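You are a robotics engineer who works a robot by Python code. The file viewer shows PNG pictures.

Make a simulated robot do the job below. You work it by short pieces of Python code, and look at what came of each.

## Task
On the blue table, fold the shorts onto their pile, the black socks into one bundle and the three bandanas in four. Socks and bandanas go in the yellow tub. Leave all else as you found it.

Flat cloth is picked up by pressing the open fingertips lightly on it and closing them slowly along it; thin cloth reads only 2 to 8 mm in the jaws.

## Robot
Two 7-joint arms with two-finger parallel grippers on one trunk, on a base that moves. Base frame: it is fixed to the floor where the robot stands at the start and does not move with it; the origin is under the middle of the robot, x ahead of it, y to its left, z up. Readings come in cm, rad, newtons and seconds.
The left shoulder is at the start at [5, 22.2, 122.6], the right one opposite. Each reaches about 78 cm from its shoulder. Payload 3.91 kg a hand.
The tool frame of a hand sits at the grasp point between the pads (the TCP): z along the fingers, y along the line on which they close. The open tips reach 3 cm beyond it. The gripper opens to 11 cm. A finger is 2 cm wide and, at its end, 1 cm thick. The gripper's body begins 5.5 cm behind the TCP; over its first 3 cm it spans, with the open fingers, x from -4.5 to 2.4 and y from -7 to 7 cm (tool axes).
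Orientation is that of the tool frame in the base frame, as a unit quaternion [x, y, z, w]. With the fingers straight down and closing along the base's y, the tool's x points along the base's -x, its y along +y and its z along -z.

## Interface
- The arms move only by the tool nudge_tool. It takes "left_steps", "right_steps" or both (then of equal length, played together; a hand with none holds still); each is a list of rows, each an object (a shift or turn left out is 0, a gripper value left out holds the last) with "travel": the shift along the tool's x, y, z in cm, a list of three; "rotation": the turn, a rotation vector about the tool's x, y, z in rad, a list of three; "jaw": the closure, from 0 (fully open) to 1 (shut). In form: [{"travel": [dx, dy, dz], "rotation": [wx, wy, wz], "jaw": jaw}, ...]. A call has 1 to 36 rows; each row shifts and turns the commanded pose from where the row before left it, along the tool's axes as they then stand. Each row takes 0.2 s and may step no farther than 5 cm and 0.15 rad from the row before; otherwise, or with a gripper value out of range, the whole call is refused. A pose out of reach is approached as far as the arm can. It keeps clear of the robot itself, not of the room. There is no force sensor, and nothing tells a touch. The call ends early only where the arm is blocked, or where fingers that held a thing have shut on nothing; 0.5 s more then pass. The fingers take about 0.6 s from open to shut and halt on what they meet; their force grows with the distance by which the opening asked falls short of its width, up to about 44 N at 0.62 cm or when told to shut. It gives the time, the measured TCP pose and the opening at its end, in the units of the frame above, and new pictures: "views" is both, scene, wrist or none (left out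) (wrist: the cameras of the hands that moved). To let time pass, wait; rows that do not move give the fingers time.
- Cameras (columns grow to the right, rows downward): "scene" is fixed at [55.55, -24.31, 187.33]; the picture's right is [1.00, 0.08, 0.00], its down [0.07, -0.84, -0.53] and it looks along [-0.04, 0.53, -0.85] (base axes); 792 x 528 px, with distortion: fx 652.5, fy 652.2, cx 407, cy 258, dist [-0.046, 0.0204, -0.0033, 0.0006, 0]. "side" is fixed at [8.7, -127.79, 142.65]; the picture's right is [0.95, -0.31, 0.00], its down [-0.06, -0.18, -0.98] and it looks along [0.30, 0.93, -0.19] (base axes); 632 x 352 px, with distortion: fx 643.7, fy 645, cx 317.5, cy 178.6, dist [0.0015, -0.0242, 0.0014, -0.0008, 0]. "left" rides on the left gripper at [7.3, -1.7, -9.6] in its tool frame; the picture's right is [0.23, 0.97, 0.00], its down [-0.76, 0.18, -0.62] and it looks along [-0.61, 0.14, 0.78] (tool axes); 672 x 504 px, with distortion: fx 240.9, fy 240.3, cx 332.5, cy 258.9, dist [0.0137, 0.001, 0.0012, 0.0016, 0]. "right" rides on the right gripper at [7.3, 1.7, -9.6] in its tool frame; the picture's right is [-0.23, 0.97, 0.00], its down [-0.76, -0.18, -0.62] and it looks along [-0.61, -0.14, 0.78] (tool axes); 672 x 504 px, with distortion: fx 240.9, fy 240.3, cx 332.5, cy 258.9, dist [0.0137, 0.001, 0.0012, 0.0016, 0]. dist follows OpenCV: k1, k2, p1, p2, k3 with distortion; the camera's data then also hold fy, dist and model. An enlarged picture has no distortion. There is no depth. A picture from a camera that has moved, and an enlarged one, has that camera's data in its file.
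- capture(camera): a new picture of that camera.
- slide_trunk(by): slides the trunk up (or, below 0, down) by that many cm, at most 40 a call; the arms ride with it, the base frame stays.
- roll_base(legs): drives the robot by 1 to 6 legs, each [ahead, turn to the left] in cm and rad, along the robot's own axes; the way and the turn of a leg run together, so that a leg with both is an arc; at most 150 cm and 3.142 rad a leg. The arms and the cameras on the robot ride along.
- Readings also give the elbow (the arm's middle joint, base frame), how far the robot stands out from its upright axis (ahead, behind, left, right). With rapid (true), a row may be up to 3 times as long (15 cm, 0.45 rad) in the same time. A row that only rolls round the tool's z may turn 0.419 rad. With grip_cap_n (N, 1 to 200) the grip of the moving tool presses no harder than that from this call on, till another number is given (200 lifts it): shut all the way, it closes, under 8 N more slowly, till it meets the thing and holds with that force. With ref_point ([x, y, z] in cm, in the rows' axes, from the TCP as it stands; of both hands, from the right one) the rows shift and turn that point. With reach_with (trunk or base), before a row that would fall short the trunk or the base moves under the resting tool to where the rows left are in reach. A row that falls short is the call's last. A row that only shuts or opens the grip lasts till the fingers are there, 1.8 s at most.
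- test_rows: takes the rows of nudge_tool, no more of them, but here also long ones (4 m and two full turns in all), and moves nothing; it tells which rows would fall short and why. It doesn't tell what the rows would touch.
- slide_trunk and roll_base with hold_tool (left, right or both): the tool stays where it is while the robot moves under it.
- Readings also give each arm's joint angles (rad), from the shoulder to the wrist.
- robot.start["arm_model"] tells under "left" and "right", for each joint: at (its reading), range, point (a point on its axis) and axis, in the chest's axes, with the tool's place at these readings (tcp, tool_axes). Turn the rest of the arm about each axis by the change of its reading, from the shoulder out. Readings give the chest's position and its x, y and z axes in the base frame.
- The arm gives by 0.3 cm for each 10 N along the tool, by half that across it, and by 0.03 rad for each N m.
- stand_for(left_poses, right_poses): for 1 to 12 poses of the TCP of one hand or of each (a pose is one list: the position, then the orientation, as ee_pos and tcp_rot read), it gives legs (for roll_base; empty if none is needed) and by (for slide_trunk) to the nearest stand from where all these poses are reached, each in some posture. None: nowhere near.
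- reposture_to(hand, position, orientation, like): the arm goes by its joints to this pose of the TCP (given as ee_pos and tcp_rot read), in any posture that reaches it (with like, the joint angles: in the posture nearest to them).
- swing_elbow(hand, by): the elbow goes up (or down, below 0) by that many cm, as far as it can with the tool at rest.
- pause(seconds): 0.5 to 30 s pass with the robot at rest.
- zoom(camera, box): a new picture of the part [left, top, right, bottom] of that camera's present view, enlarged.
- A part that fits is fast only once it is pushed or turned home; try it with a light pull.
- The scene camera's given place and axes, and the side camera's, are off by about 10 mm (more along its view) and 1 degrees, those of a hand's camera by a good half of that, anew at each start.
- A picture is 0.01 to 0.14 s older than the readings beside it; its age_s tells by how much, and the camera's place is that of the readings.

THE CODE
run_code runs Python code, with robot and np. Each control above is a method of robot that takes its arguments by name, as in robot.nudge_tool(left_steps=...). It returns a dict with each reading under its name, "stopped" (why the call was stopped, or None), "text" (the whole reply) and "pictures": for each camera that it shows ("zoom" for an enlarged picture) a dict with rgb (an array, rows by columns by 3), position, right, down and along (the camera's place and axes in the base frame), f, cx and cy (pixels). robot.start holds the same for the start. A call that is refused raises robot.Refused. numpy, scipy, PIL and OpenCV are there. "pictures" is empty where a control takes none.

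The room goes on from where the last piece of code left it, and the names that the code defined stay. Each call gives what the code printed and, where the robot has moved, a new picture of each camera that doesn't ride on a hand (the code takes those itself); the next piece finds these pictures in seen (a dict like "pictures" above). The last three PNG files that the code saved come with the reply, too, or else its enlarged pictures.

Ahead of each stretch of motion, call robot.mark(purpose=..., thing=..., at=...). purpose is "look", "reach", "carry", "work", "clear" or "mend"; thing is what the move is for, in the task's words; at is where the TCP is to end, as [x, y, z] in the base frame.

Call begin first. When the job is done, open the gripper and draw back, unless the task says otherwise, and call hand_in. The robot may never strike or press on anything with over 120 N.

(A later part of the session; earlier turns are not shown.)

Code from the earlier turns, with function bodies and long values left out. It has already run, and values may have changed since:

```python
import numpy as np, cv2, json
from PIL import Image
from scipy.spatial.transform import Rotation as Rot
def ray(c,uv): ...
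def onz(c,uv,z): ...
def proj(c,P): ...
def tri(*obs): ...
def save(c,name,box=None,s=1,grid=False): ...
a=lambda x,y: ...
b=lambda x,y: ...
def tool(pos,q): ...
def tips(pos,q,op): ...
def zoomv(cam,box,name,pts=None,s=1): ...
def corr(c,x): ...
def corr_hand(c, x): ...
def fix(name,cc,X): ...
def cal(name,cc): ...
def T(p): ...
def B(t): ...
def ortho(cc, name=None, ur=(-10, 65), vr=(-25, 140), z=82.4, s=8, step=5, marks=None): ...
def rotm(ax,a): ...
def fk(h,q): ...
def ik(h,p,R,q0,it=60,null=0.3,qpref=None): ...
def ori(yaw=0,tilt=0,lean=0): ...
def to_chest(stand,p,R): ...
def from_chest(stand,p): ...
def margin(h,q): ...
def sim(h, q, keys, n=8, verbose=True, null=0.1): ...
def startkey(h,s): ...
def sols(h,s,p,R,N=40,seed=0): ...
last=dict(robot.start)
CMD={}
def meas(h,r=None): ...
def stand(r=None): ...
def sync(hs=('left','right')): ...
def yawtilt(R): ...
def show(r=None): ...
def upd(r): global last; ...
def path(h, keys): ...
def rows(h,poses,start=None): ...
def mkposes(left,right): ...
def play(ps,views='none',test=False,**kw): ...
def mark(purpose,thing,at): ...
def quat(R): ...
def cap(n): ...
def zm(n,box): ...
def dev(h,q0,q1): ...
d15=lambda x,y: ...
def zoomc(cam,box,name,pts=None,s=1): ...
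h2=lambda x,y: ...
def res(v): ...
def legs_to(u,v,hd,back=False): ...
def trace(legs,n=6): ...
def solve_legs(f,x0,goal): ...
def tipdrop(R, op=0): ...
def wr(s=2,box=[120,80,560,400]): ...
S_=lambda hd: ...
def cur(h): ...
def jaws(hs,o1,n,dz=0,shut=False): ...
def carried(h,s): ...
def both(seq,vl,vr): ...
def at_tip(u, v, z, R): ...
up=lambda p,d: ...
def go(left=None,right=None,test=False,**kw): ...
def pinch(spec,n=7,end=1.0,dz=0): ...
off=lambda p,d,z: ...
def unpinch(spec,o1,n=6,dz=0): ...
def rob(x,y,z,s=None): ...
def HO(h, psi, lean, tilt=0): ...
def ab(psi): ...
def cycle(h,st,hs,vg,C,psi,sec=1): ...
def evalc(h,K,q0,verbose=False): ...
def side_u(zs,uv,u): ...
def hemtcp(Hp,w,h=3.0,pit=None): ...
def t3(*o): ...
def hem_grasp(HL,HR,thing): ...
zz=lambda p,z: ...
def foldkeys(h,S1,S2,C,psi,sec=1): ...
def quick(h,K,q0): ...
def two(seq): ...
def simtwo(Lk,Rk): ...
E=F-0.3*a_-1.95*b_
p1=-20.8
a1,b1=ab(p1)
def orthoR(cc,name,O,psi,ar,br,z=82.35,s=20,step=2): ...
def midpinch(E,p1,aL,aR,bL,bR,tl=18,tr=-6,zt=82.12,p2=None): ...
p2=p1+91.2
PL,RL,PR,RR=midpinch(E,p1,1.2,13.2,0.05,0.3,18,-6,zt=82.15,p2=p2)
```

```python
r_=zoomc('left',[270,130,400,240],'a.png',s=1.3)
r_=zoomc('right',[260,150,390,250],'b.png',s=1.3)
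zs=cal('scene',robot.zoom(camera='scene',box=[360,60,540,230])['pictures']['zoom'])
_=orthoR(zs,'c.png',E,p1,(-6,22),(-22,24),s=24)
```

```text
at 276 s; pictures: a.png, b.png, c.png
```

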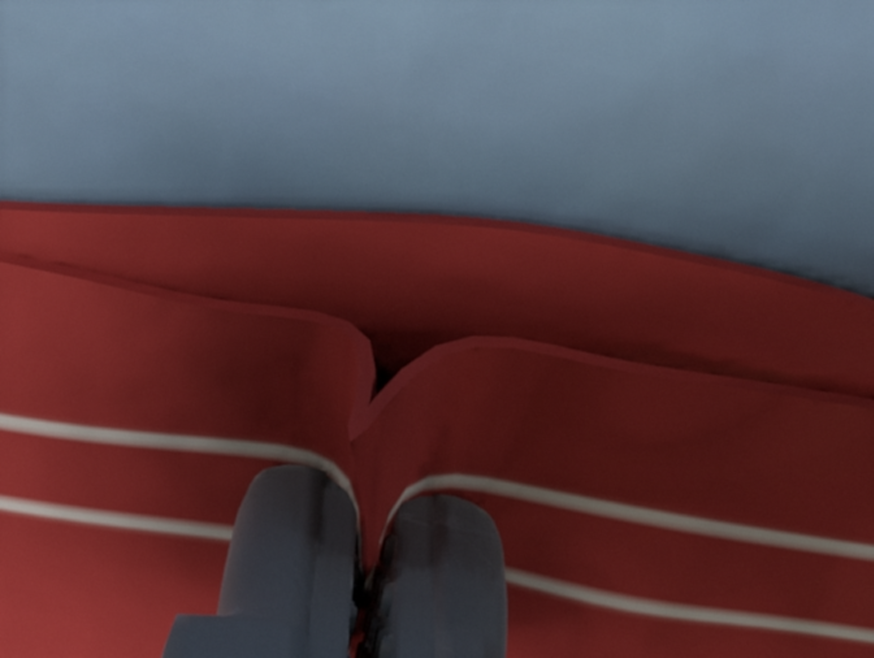

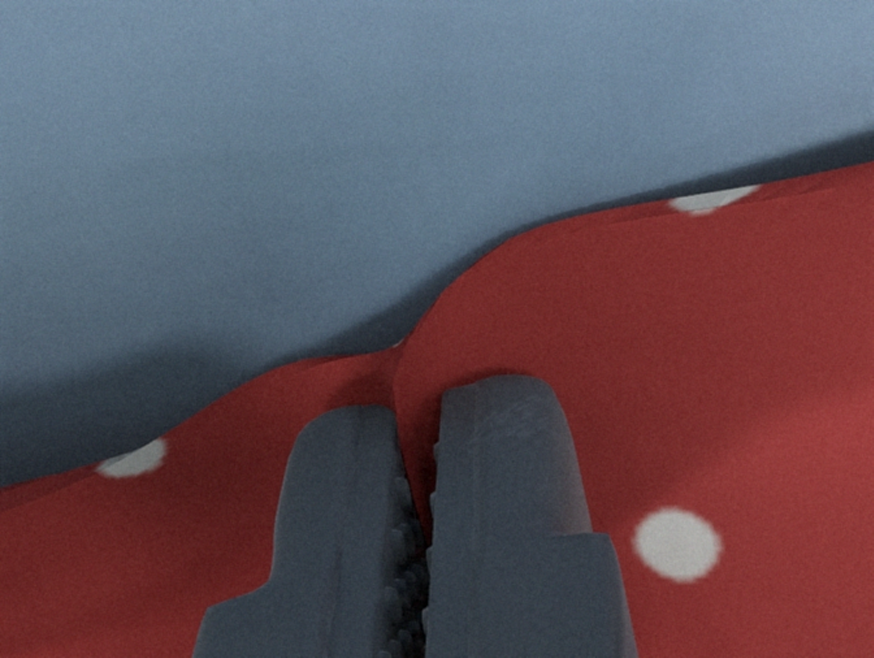

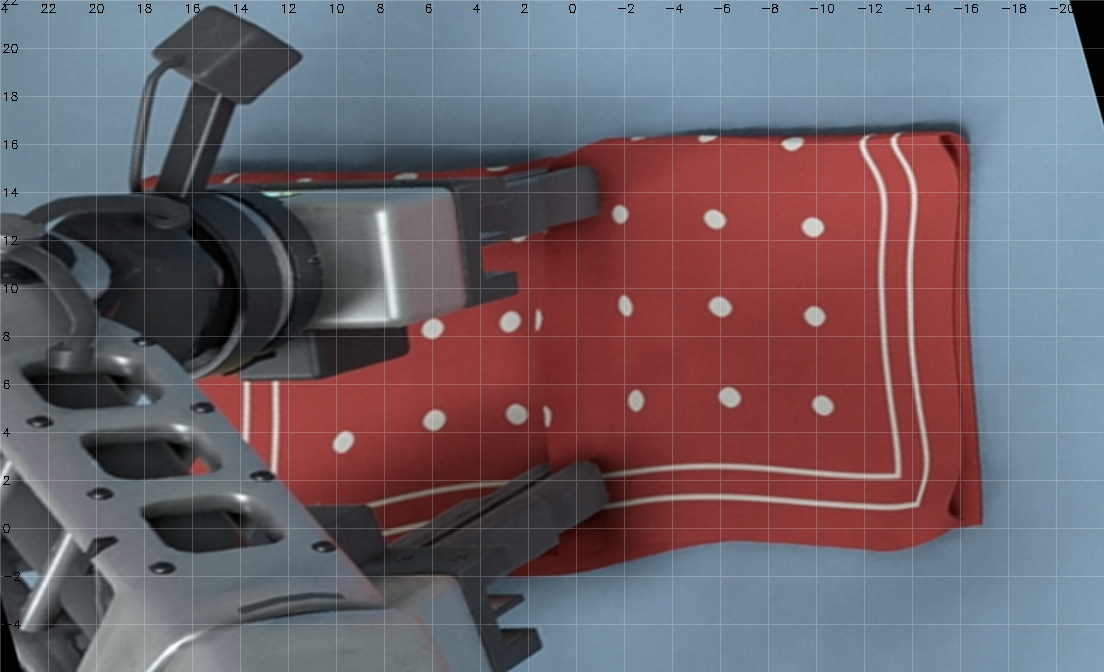

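```python
RL=HO('left',p2,0,10);q=E-1.2*a1+0.1*b1;PL2=at_tip(q[0],q[1],81.98,RL)
pl=CMD['left'][0].copy()
K=[(0.4,pl+[0,0,.9],None,0),(0.6,pl-1.0*a1+[0,0,1.3],None,4.6),(0.4,PL2+[0,0,1.1],RL,4.6),(0.6,PL2,RL,4.6)]
go(K,test=True)
mark('mend','red bandana',PL2)
go(K);show()
r_=zoomc('left',[230,110,430,270],'a.png',s=1.3)
r_=zoomc('side',[225,195,310,258],'c.png',s=1.5)
```

```text
10 rows; every row is in reach
left at [19.98 73.94 85.38] ytl [-20.  10.   0.] open 4.6 d [-0.1  -0.05  0.32] q [ 0.98 -0.05 -1.3   1.45  0.78 -1.69  1.2 ] elb [ 15. 103. 100.]
right at [33.84 69.08 85.29] ytl [160.  -6.  -0.] open 0.27 d [0.04 0.07 0.18] q [ 1.45  0.33 -1.8   1.16  1.48 -1.22 -2.13] elb [  9.  55. 112.]
stand [-18.1  91.5 -11.7 116.2] t 278.1 out [64.0, 29.0, 29.0, 37.0]
at 278 s; pictures: scene, side, a.png, c.png
```

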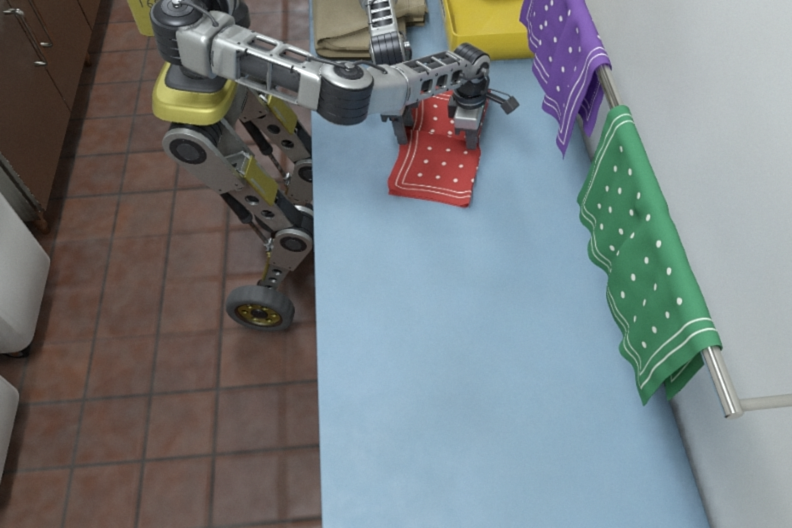

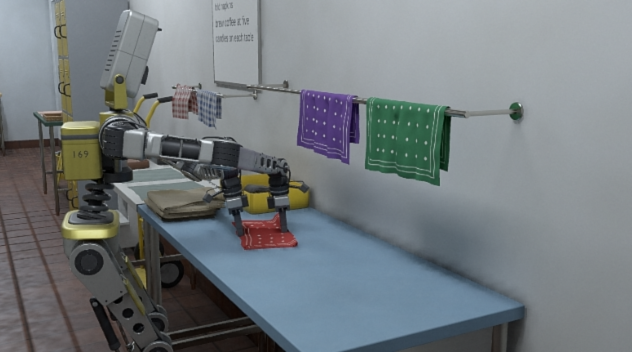

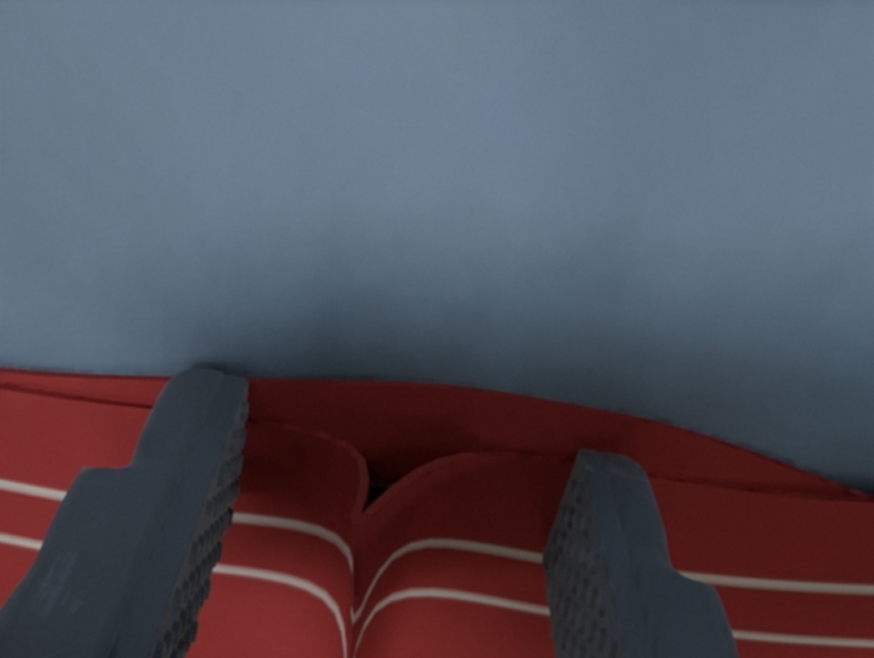

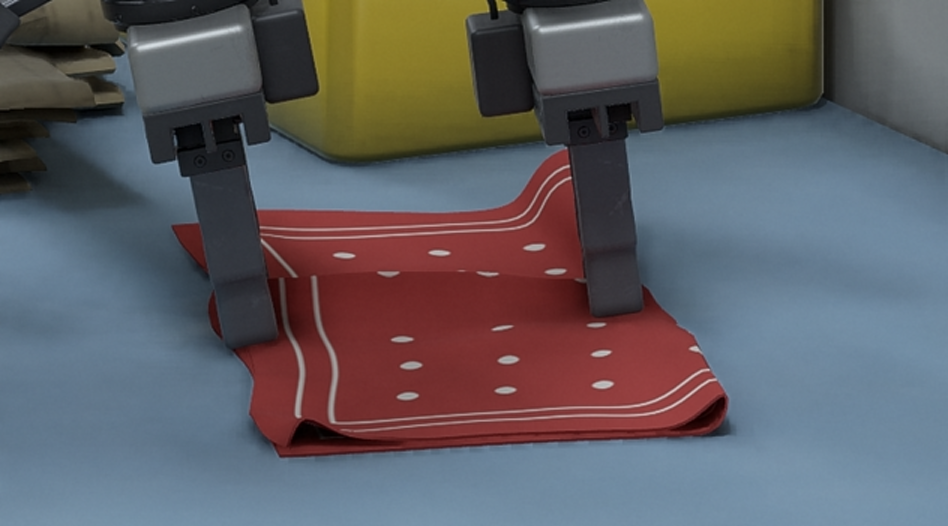

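```python
pinch({'left':(b1,0)},n=7,end=1.0,dz=0);show()
r_=zoomc('left',[230,110,430,270],'a.png',s=1.3)
r_=zoomc('side',[225,195,310,258],'c.png',s=1.5)
zs=cal('scene',robot.zoom(camera='scene',box=[360,60,540,230])['pictures']['zoom'])
_=orthoR(zs,'b.png',E,p1,(-6,22),(-22,24),s=24)
```

```text
left at [19.97 73.97 85.38] ytl [-20.  10.  -0.] open 0.27 d [-0.1  -0.03  0.32] q [ 0.98 -0.04 -1.3   1.46  0.78 -1.69  1.19] elb [ 15. 104. 100.]
right at [33.84 69.08 85.29] ytl [160.  -6.  -0.] open 0.27 d [0.04 0.07 0.18] q [ 1.45  0.33 -1.8   1.16  1.48 -1.22 -2.13] elb [  9.  55. 112.]
stand [-18.1  91.5 -11.7 116.1] t 285.9 out [64.0, 29.0, 29.0, 37.0]
at 286 s; pictures: scene, side, a.png, c.png, b.png
```

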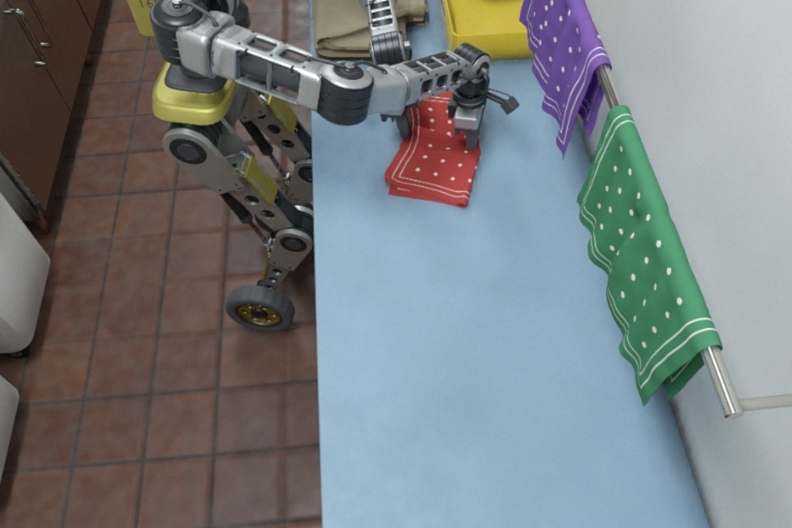

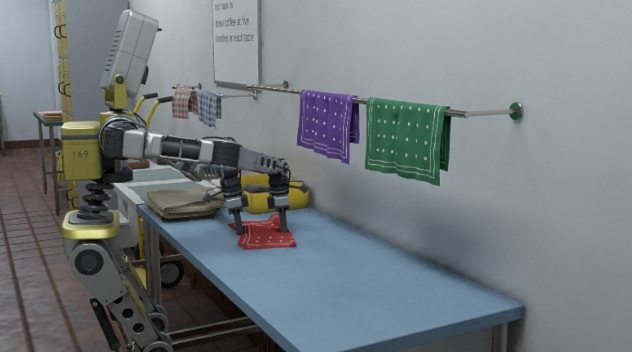

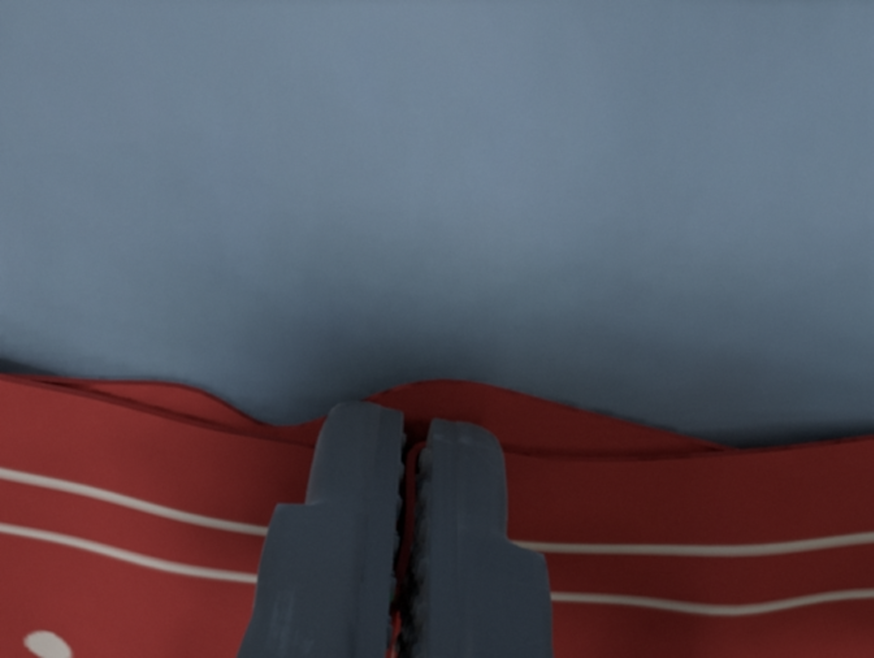

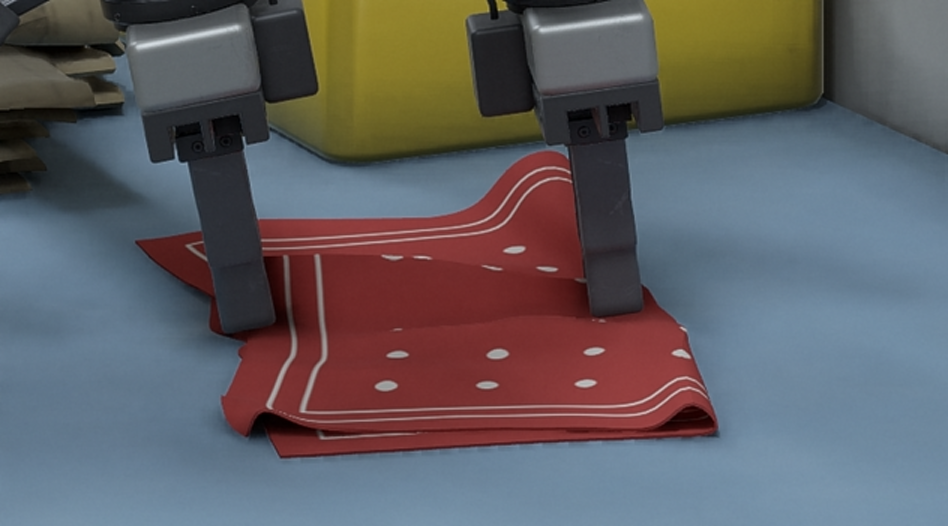

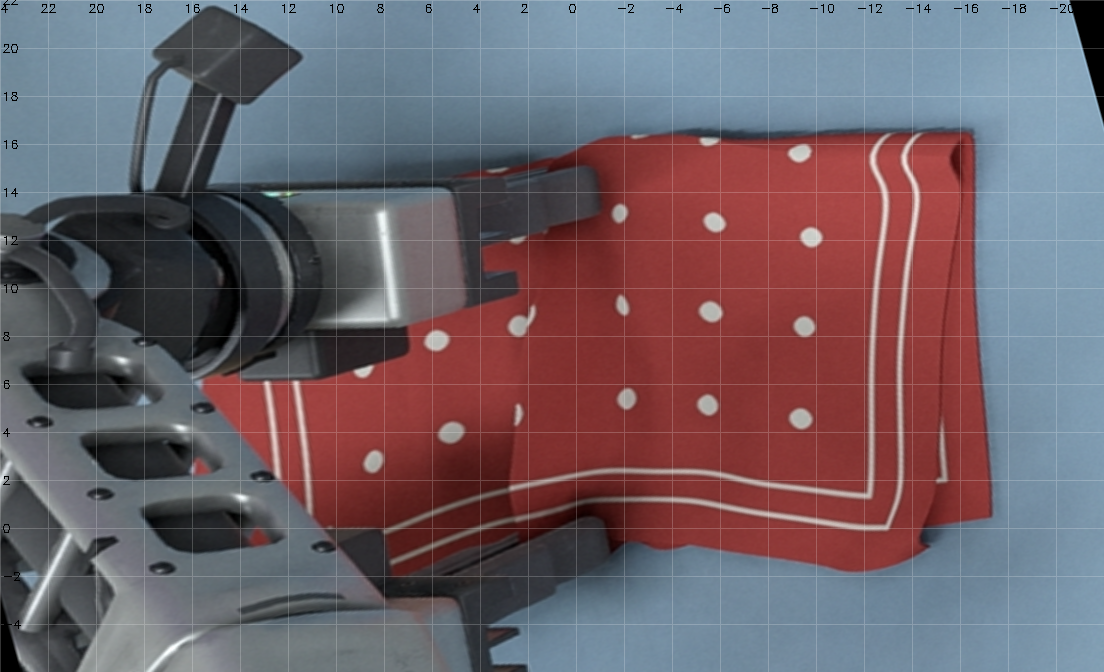

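```python
RL=HO('left',p2,0,8);q=E+0.0*a1+0.1*b1;PL3=at_tip(q[0],q[1],82.05,RL)
pl=CMD['left'][0].copy()
mark('mend','red bandana',PL3)
go([(0.4,pl+[0,0,.8]+.3*a1,None,0),(0.4,PL3+[0,0,.6],RL,0),(0.4,PL3,RL,0)])
play({'left':[(PL3,RL,o) for o in np.linspace(1.2,6.8,9)]});show()
r_=zoomc('left',[200,110,460,300],'a.png',s=1.3)
r_=zoomc('side',[225,195,310,258],'c.png',s=1.5)
zs=cal('scene',robot.zoom(camera='scene',box=[360,60,540,230])['pictures']['zoom'])
_=orthoR(zs,'b.png',E,p1,(-6,22),(-22,24),s=24)
```

```text
left at [21.2  73.43 85.4 ] ytl [-20.   8.   0.] open 6.8 d [-0.1  -0.11  0.28] q [ 1.   -0.07 -1.28  1.36  0.81 -1.68  1.14] elb [ 15. 103. 101.]
right at [33.84 69.08 85.29] ytl [160.  -6.  -0.] open 0.27 d [0.04 0.07 0.18] q [ 1.45  0.33 -1.8   1.16  1.48 -1.22 -2.13] elb [  9.  55. 112.]
stand [-18.1  91.5 -11.7 116.1] t 295.7 out [64.0, 29.0, 29.0, 37.0]
at 296 s; pictures: scene, side, a.png, c.png, b.png
```

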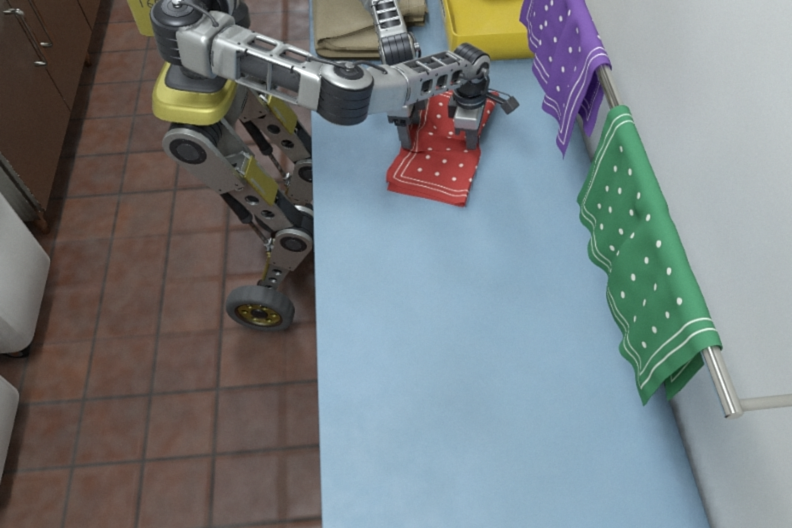

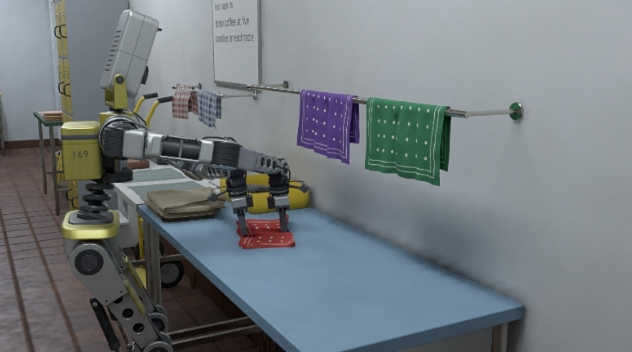

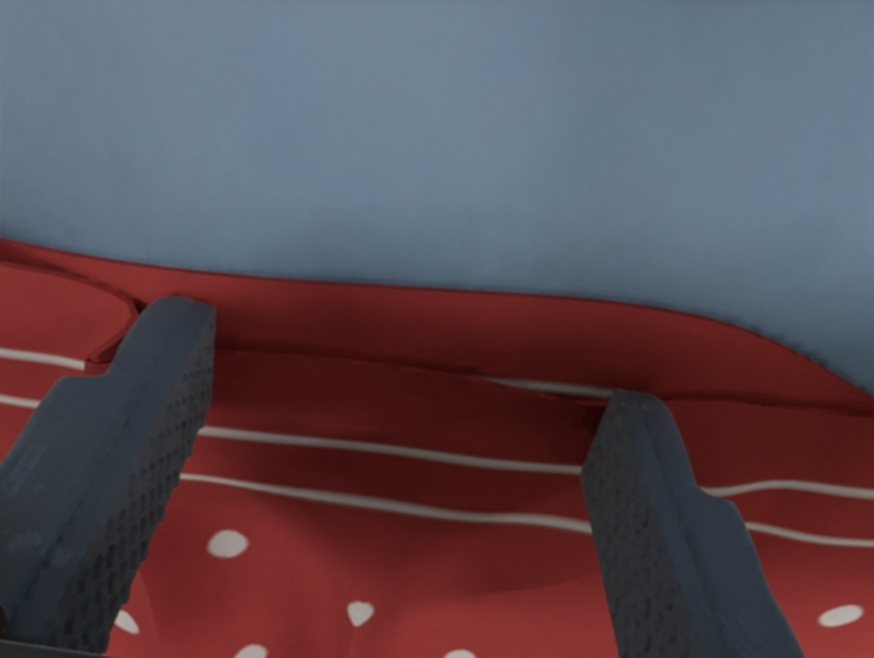

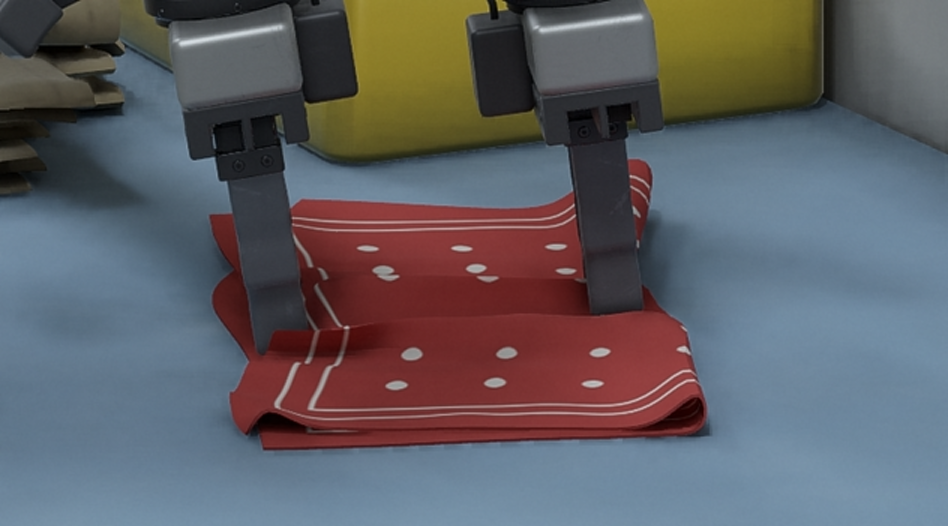

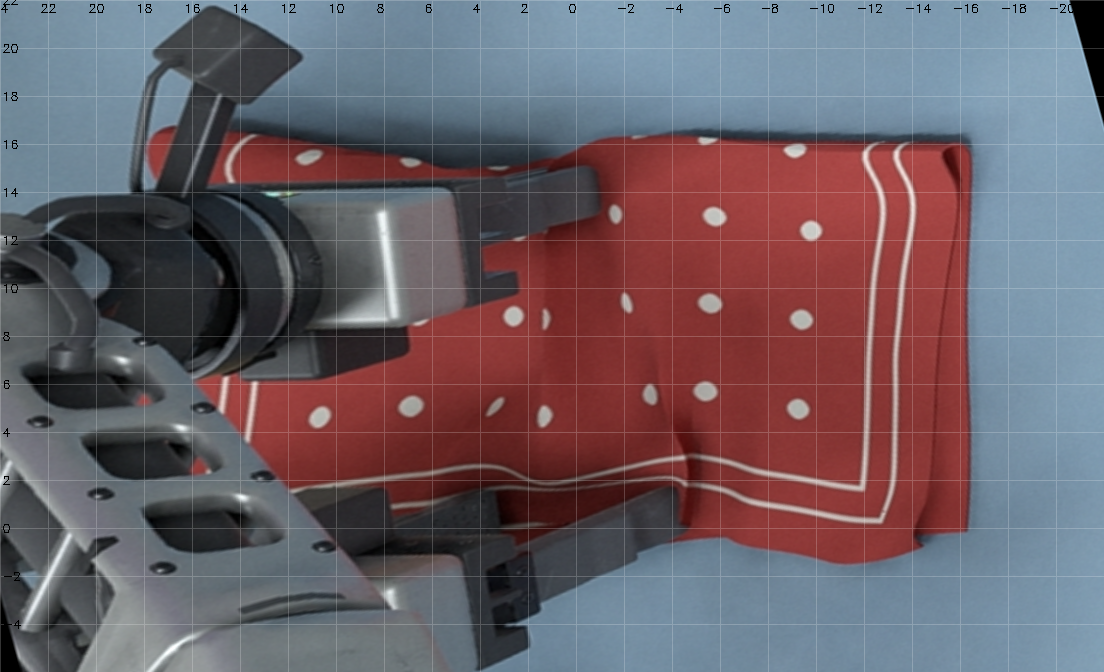

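```python
cl=cap('left')
zl=cal('left',robot.zoom(camera='left',box=[60,110,660,420])['pictures']['zoom'])
_=orthoR(zl,'a.png',E,p1,(-6,12),(-22,22),s=30,step=1,z=82.25)
zl2=cal('left',robot.zoom(camera='left',box=[200,110,460,300])['pictures']['zoom'])
_=orthoR(zl2,'b.png',E,p1,(-4,6),(-8,8),s=70,step=1,z=82.25)
save(cl,'c.png',s=1.5)
```

```text
at 296 s; pictures: a.png, b.png, c.png
```

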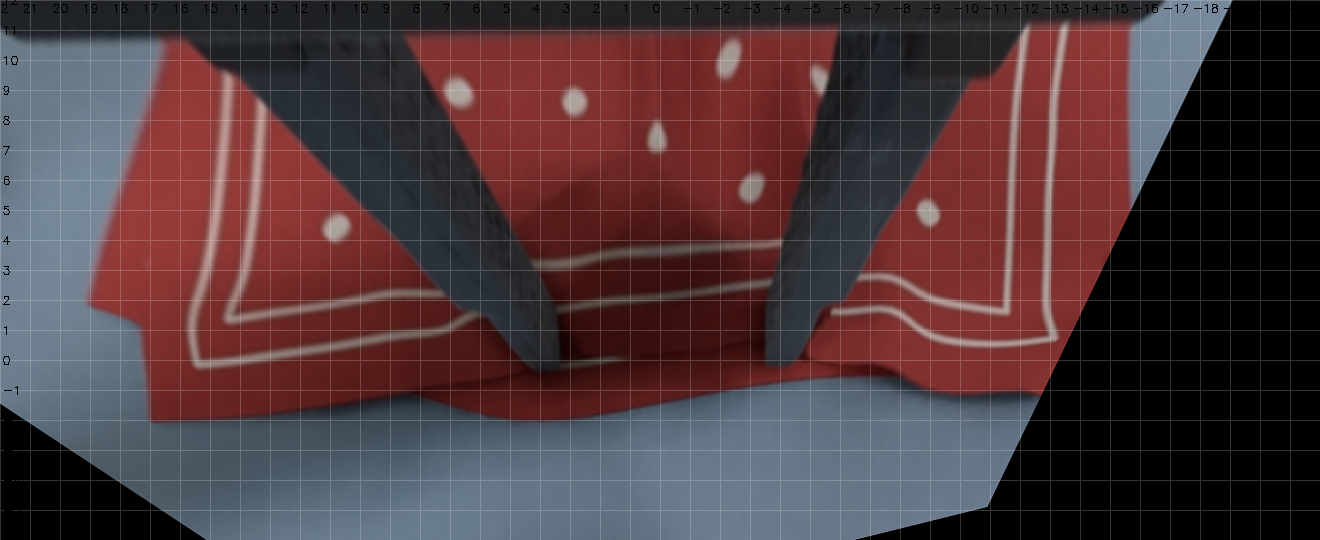

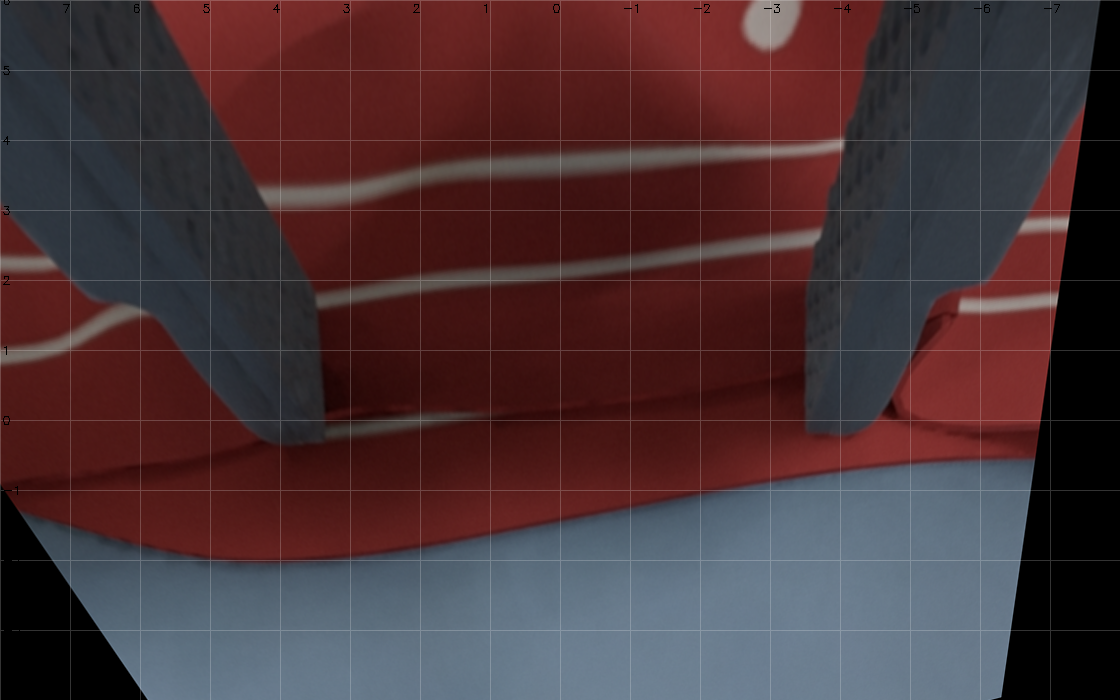

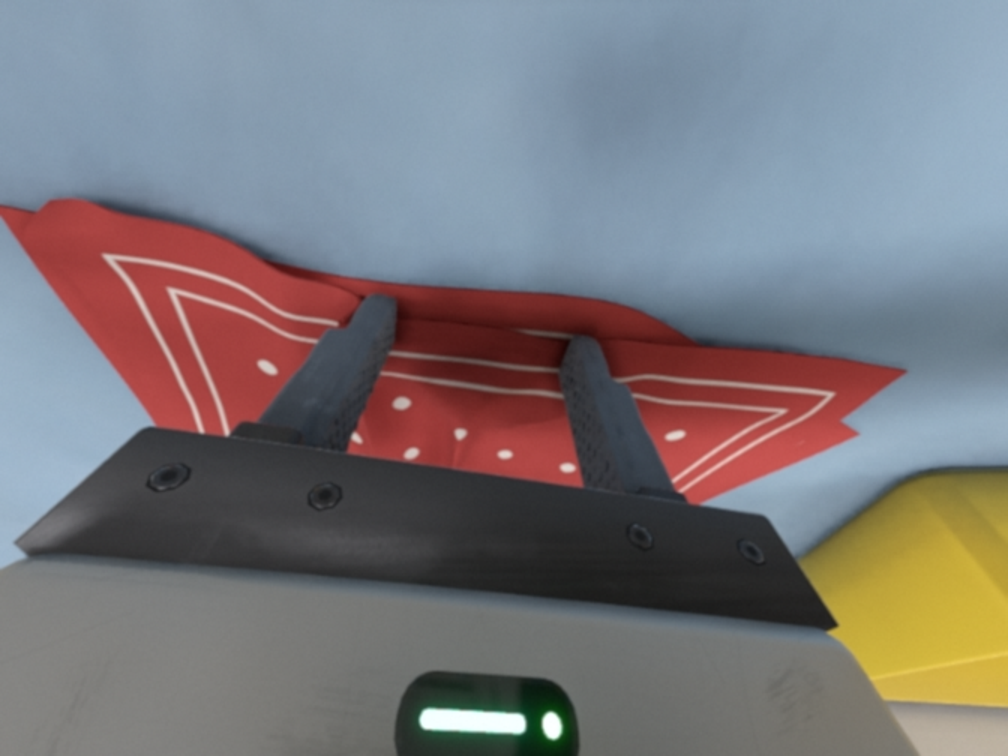

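```python
RL=HO('left',p1+97,0,17);q=E-0.8*a1+0.9*b1;PL4=at_tip(q[0],q[1],81.98,RL)
pl=CMD['left'][0].copy()
mark('mend','red bandana',PL4)
go([(0.4,pl+[0,0,1.0],None,6.8),(0.6,PL4+[0,0,1.1],RL,4.2),(0.6,PL4,RL,4.2)]);show()
zl2=cal('left',robot.zoom(camera='left',box=[200,110,460,300])['pictures']['zoom'])
_=orthoR(zl2,'b.png',E,p1,(-4,6),(-8,8),s=60,step=1,z=82.25)
```

```text
left at [20.37 74.69 85.4 ] ytl [-14.  17.  -0.] open 4.26 d [-0.03 -0.02  0.33] q [ 0.97 -0.01 -1.35  1.55  0.66 -1.68  1.35] elb [ 15. 105. 100.]
right at [33.84 69.08 85.3 ] ytl [160.  -6.  -0.] open 0.27 d [0.04 0.07 0.19] q [ 1.45  0.33 -1.8   1.16  1.48 -1.23 -2.13] elb [  9.  55. 112.]
stand [-18.1  91.5 -11.7 116.1] t 297.5 out [64.0, 29.0, 29.0, 37.0]
at 298 s; pictures: scene, side, b.png
```

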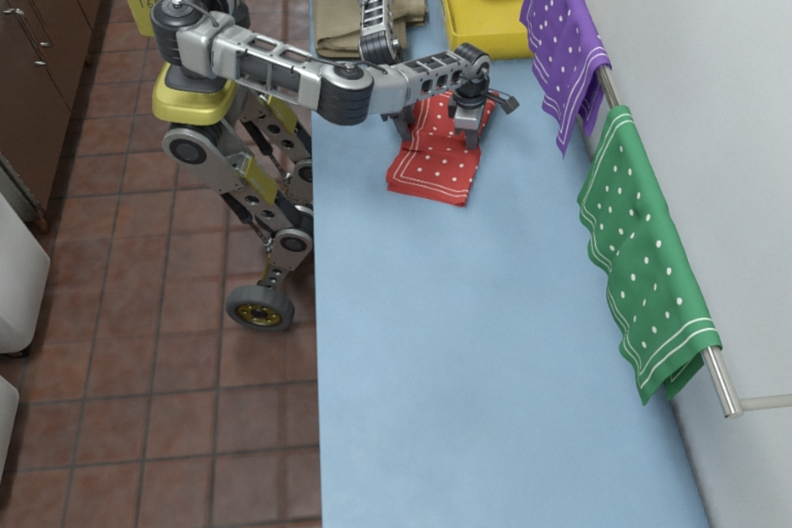

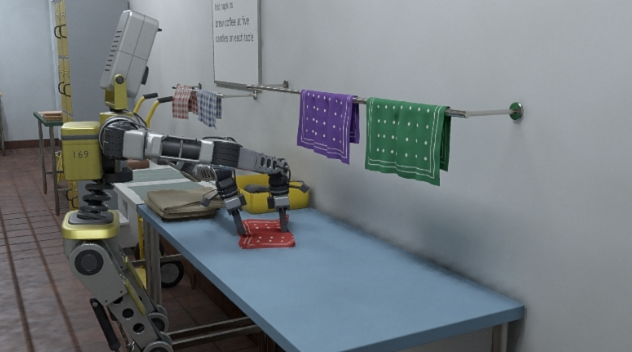

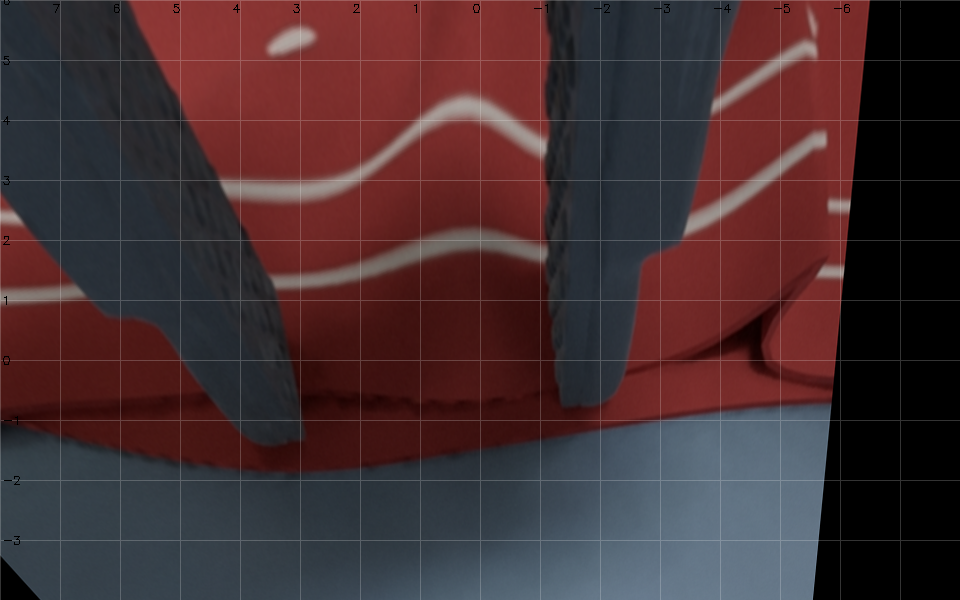

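```python
RL=HO('left',p1+96,0,20);q=E-1.05*a1+0.9*b1;PL5=at_tip(q[0],q[1],81.98,RL)
pl=CMD['left'][0].copy()
go([(0.4,(pl+PL5)/2+[0,0,.75],RL,4.2),(0.4,PL5,RL,4.2)]);show()
zl2=cal('left',robot.zoom(camera='left',box=[200,110,460,300])['pictures']['zoom'])
_=orthoR(zl2,'b.png',E,p1,(-4,6),(-8,8),s=50,step=1,z=82.25)
play({'left':[(PL5,RL,o) for o in np.linspace(3.8,2.0,5)]});show()
zl2=cal('left',robot.zoom(camera='left',box=[200,110,460,300])['pictures']['zoom'])
save(zl2,'a.png',s=1.3)
```

```text
left at [20.03 74.78 85.4 ] ytl [-15.  20.  -0.] open 4.26 d [ 0.01 -0.06  0.34] q [ 0.96  0.01 -1.37  1.59  0.61 -1.68  1.37] elb [ 15. 105. 100.]
right at [33.84 69.07 85.3 ] ytl [160.  -6.  -0.] open 0.27 d [0.04 0.06 0.19] q [ 1.45  0.33 -1.8   1.16  1.48 -1.23 -2.13] elb [  9.  55. 112.]
stand [-18.1  91.5 -11.7 116.1] t 298.5 out [64.0, 29.0, 29.0, 37.0]
left at [19.99 74.73 85.39] ytl [-15.  20.  -0.] open 1.82 d [-0.03 -0.11  0.33] q [ 0.96  0.   -1.38  1.59  0.61 -1.68  1.37] elb [ 15. 105.  99.]
right at [33.83 69.08 85.29] ytl [160.  -6.  -0.] open 0.27 d [0.03 0.08 0.18] q [ 1.45  0.33 -1.8   1.16  1.48 -1.23 -2.13] elb [  9.  55. 112.]
stand [-18.1  91.5 -11.7 116.1] t 300.7 out [64.0, 29.0, 29.0, 37.0]
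at 301 s; pictures: scene, side, b.png, a.png
```

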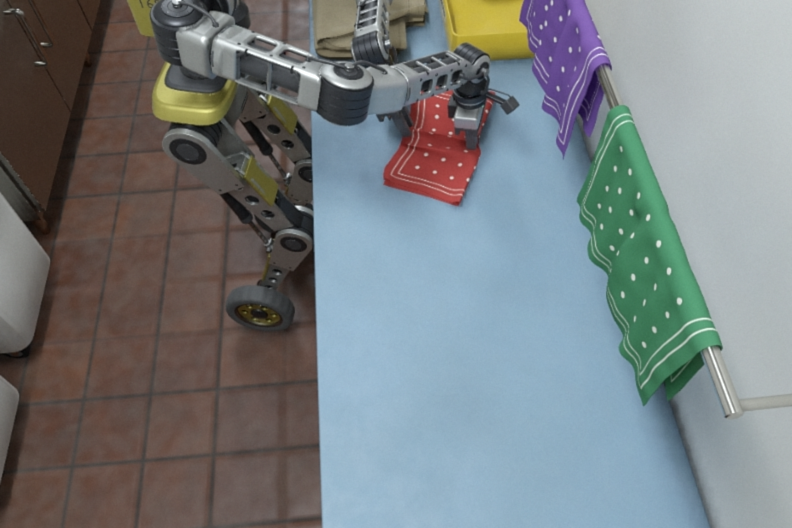

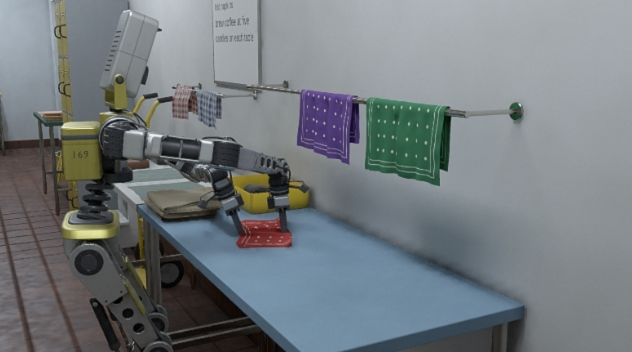

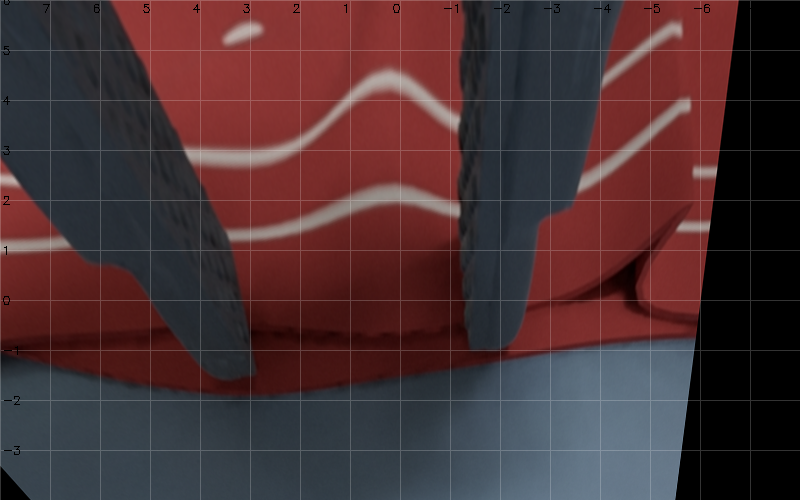

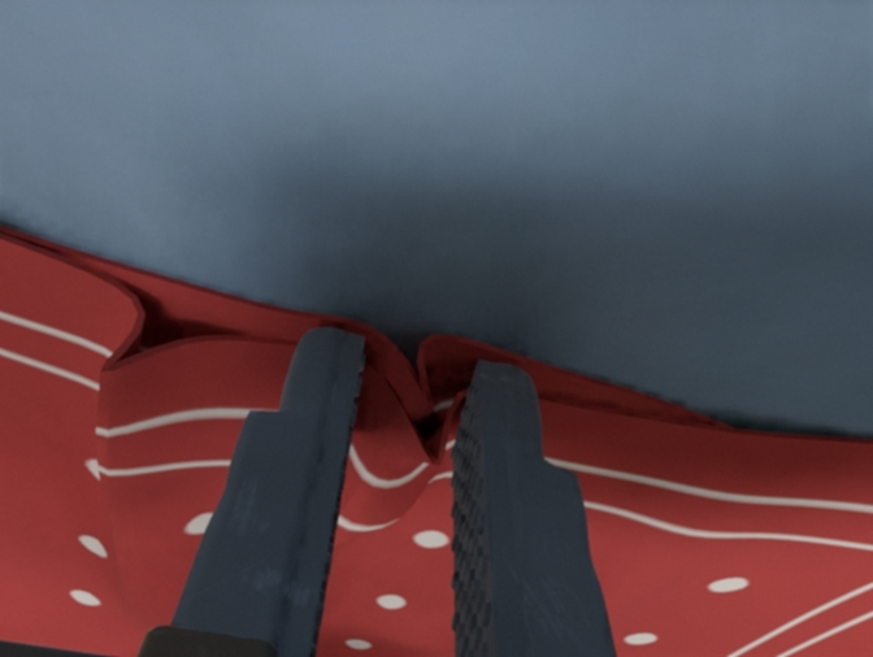

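```python
play({'left':[(PL5,RL,o) for o in (1.4,1.0,0,0)]});show()
def pair(c,z,psi,lean,sep,tl,tr):
    # both hands on a ridge; lean turns about the ridge
    a,b=ab(psi);c=np.array([c[0],c[1],z],float);Rl=Rot.from_rotvec(-np.radians(lean)*b).as_matrix()
    return (c+b*sep/2,Rl@HO('left',psi,0,tl)),(c-b*sep/2,Rl@HO('right',psi,0,tr))
def pairs(seq):
    Lk=[];Rk=[]
    for dt,c,z,psi,lean,sep,tl,tr,o in seq:
        l,r=pair(c,z,psi,lean,sep,tl,tr);Lk.append((dt,*l,o));Rk.append((dt,*r,o))
    return Lk,Rk
print(pair((0,0),0,0,40,10,0,0)[0][1][:,2], HO('left',0,40)[:,2])
c0=(CMD['left'][0]+CMD['right'][0])/2;print(c0,np.linalg.norm(CMD['left'][0]-CMD['right'][0]))
lift=[(0.8,c0[:2],90,68,0,14.8,20,-6,0),(1.0,c0[:2]+[-2.5,1],100,60,0,14.7,19,-3,0),(1.6,(24,80),110,15,25,14.6,16,6,0),(0.6,(24.5,81),111,-4,38,14.6,14,8,0)]
Lk,Rk=pairs(lift);simtwo(Lk,Rk);go(Lk,Rk,test=True)
qs={h:sim(h,last[h+'_joint angles'],[cur(h)]+[(stand(),k[1],k[2]) for k in K],null=.03,verbose=False)[-1] for h,K in(('left',Lk),('right',Rk))}
s2=(-18.1,91.5,12,116.1)
put=[(1,(36,108.5),110.5,2,48,14.6,14,8,0),(1,(52.5,109),103,0,56,14.6,14,8,0),(1,(46,109),96,0,40,14.6,14,8,0),(1,(38,109),86.5,0,15,14.6,14,8,0)]
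L2,R2=pairs(put)
for h,K,K0 in(('left',L2,Lk),('right',R2,Rk)):
    pc,Rc_=to_chest(stand(),K0[-1][1],K0[-1][2]);st=(s2,from_chest(s2,pc),Rot.from_euler('z',s2[2],degrees=True).as_matrix()@Rc_);print(st[1])
    sim(h,qs[h],[st]+[(s2,k[1],k[2]) for k in K],null=.03)
```

```text
left at [19.99 74.73 85.44] ytl [-15.  21.  -0.] open 0.3 d [-0.03 -0.11  0.38] q [ 0.96  0.01 -1.38  1.6   0.61 -1.67  1.37] elb [ 15. 105.  99.]
right at [33.83 69.08 85.29] ytl [160.  -6.  -0.] open 0.27 d [0.03 0.08 0.18] q [ 1.45  0.33 -1.8   1.16  1.48 -1.23 -2.13] elb [  9.  55. 112.]
stand [-18.1  91.5 -11.7 116.1] t 302.3 out [64.0, 29.0, 29.0, 37.0]
[ 0.64  0.   -0.77] [ 0.64  0.   -0.77]
[26.91 71.92 85.08] 14.965337971875018
l [20.  74.7 90. ] q [ 1.1   0.02 -1.38  1.65  0.76 -1.69  1.31] err 0.00 marg 0.32 elb [ 17. 105. 103.] wr [ 14.  77. 108.] ext 42.6
l [ 18.   76.6 100. ] q [ 1.34  0.07 -1.3   1.83  1.07 -1.79  1.29] err 0.00 marg 0.21 elb [ 20. 106. 110.] wr [ 13.  80. 118.] ext 39.0
l [ 22.1  87.1 110. ] q [ 1.72  0.44 -1.33  2.09  1.32 -1.73  0.43] err 0.00 marg 0.21 elb [ 20. 117. 121.] wr [ 13.  90. 127.] ext 32.9
l [ 25.   88.3 111. ] q [ 1.78  0.6  -1.43  2.17  1.18 -1.52  0.07] err 0.00 marg 0.30 elb [ 19. 122. 122.] wr [ 14.  94. 126.] ext 30.8
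r [33.8 69.2 90. ] q [ 1.52  0.37 -1.74  1.23  1.5  -1.33 -2.08] err 0.00 marg 0.68 elb [  8.  54. 114.] wr [ 32.  70. 109.] ext 50.1
r [ 30.8  69.2 100. ] q [ 1.69  0.45 -1.66  1.38  1.63 -1.54 -1.89] err 0.00 marg 0.47 elb [  7.  52. 119.] wr [ 30.  70. 119.] ext 47.7
r [ 25.9  72.9 110. ] q [ 1.82  0.71 -1.5   1.87  1.61 -1.33 -0.87] err 0.00 marg 0.49 elb [  1.  46. 122.] wr [ 19.  69. 127.] ext 38.0
r [ 24.   73.7 111. ] q [ 1.86  0.75 -1.53  2.14  1.29 -1.32 -0.29] err 0.00 marg 0.37 elb [  0.  46. 123.] wr [ 12.  72. 126.] ext 31.6
23 rows; every row is in reach
[ 22.64 105.89 111.03]
l [ 35.7 115.8 110.5] q [ 1.64  0.78 -1.45  1.75  1.22 -0.97 -0.78] err 0.00 marg 0.37 elb [  0. 138. 118.] wr [ 22. 120. 123.] ext 40.7
l [ 52.5 116.3 103. ] q [ 1.45  0.3  -1.4   0.8   1.41 -0.59 -1.43] err 0.00 marg 0.70 elb [  9. 127. 113.] wr [ 37. 121. 113.] ext 55.5
l [ 46.  116.3  96. ] q [ 1.4   0.43 -1.45  1.05  1.38 -0.8  -1.25] err 0.00 marg 0.72 elb [  7. 130. 112.] wr [ 34. 121. 110.] ext 52.7
l [ 38.  116.3  86.5] q [ 1.31  0.43 -1.49  1.04  1.52 -1.09 -1.24] err 0.00 marg 0.83 elb [  6. 130. 109.] wr [ 33. 121. 104.] ext 52.8
[ 27.56  92.14 111.03]
r [ 36.3 101.2 110.5] q [ 1.83  0.32 -1.65  1.69  0.98 -1.39 -0.01] err 0.00 marg 0.42 elb [ 20.  69. 123.] wr [ 22.  98. 123.] ext 41.8
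r [ 52.5 101.7 103. ] q [ 1.6   0.13 -1.73  0.98  0.76 -0.94 -0.23] err 0.00 marg 0.53 elb [ 21.  75. 117.] wr [ 37.  99. 114.] ext 53.6
r [ 46.  101.7  96. ] q [ 1.51  0.19 -1.67  1.15  0.91 -1.09 -0.24] err 0.00 marg 0.54 elb [ 21.  73. 114.] wr [ 34.  99. 110.] ext 51.3
r [ 38.  101.7  86.5] q [ 1.34  0.18 -1.59  1.13  1.2  -1.19 -0.36] err 0.00 marg 0.58 elb [ 20.  74. 109.] wr [ 33.  99. 105.] ext 51.7
at 302 s; pictures: scene, side
```

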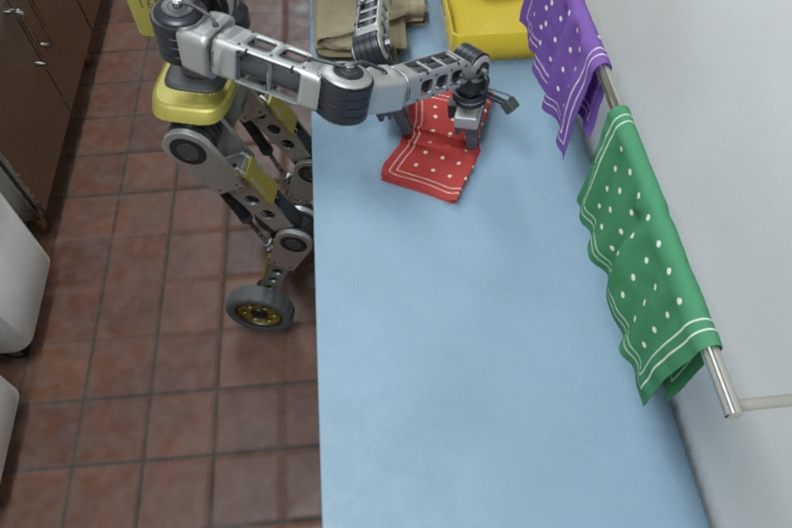

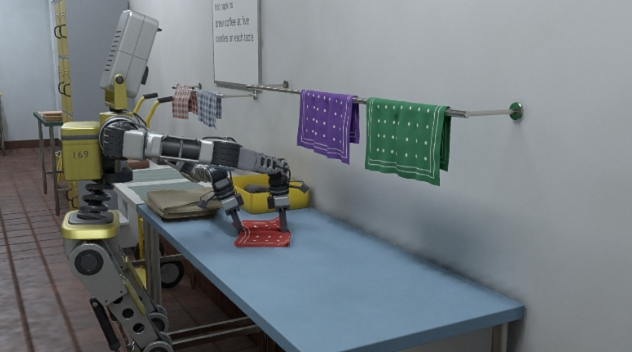

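```python
lift=[(0.9,c0[:2]+[-.4,0],90,68,0,14.8,20,-6,0),(1.2,c0[:2]+[-3.6,1],100,61,0,14.7,19,-3,0),(1.7,(23.5,80),110,15,22,14.6,16,6,0),(0.7,(24.5,81),111,-6,34,14.6,14,8,0)]
Lk,Rk=pairs(lift)
mark('carry','red bandana',Rk[-1][1])
go(Lk,Rk);show()
r_=zoomc('side',[185,100,315,230],'a.png',s=2)
r_=zoomc('scene',[350,0,510,130],'b.png',s=1.3)
A=robot.zoom(camera='left',box=[150,90,510,360])['pictures']['zoom']['rgb'];A2=robot.zoom(camera='right',box=[150,90,510,360])['pictures']['zoom']['rgb']
Image.fromarray(np.hstack([A,A2])).save('c.png')
```

```text
left at [ 25.25  88.3  111.  ] ytl [-96.  14.  34.] open 0.3 d [-0.01  0.04  0.  ] q [ 1.68  0.61 -1.31  2.14  1.22 -1.56 -0.04] elb [ 19. 122. 119.]
right at [ 23.73  73.84 111.06] ytl [ 84.   8. -34.] open 0.23 d [-0.01  0.1   0.06] q [ 1.95  0.71 -1.61  2.1   1.38 -1.31 -0.26] elb [  0.  46. 125.]
stand [-18.1  91.5 -11.7 116.2] t 307.5 out [47.0, 29.0, 44.0, 46.0]
at 308 s; pictures: scene, side, a.png, b.png, c.png
```

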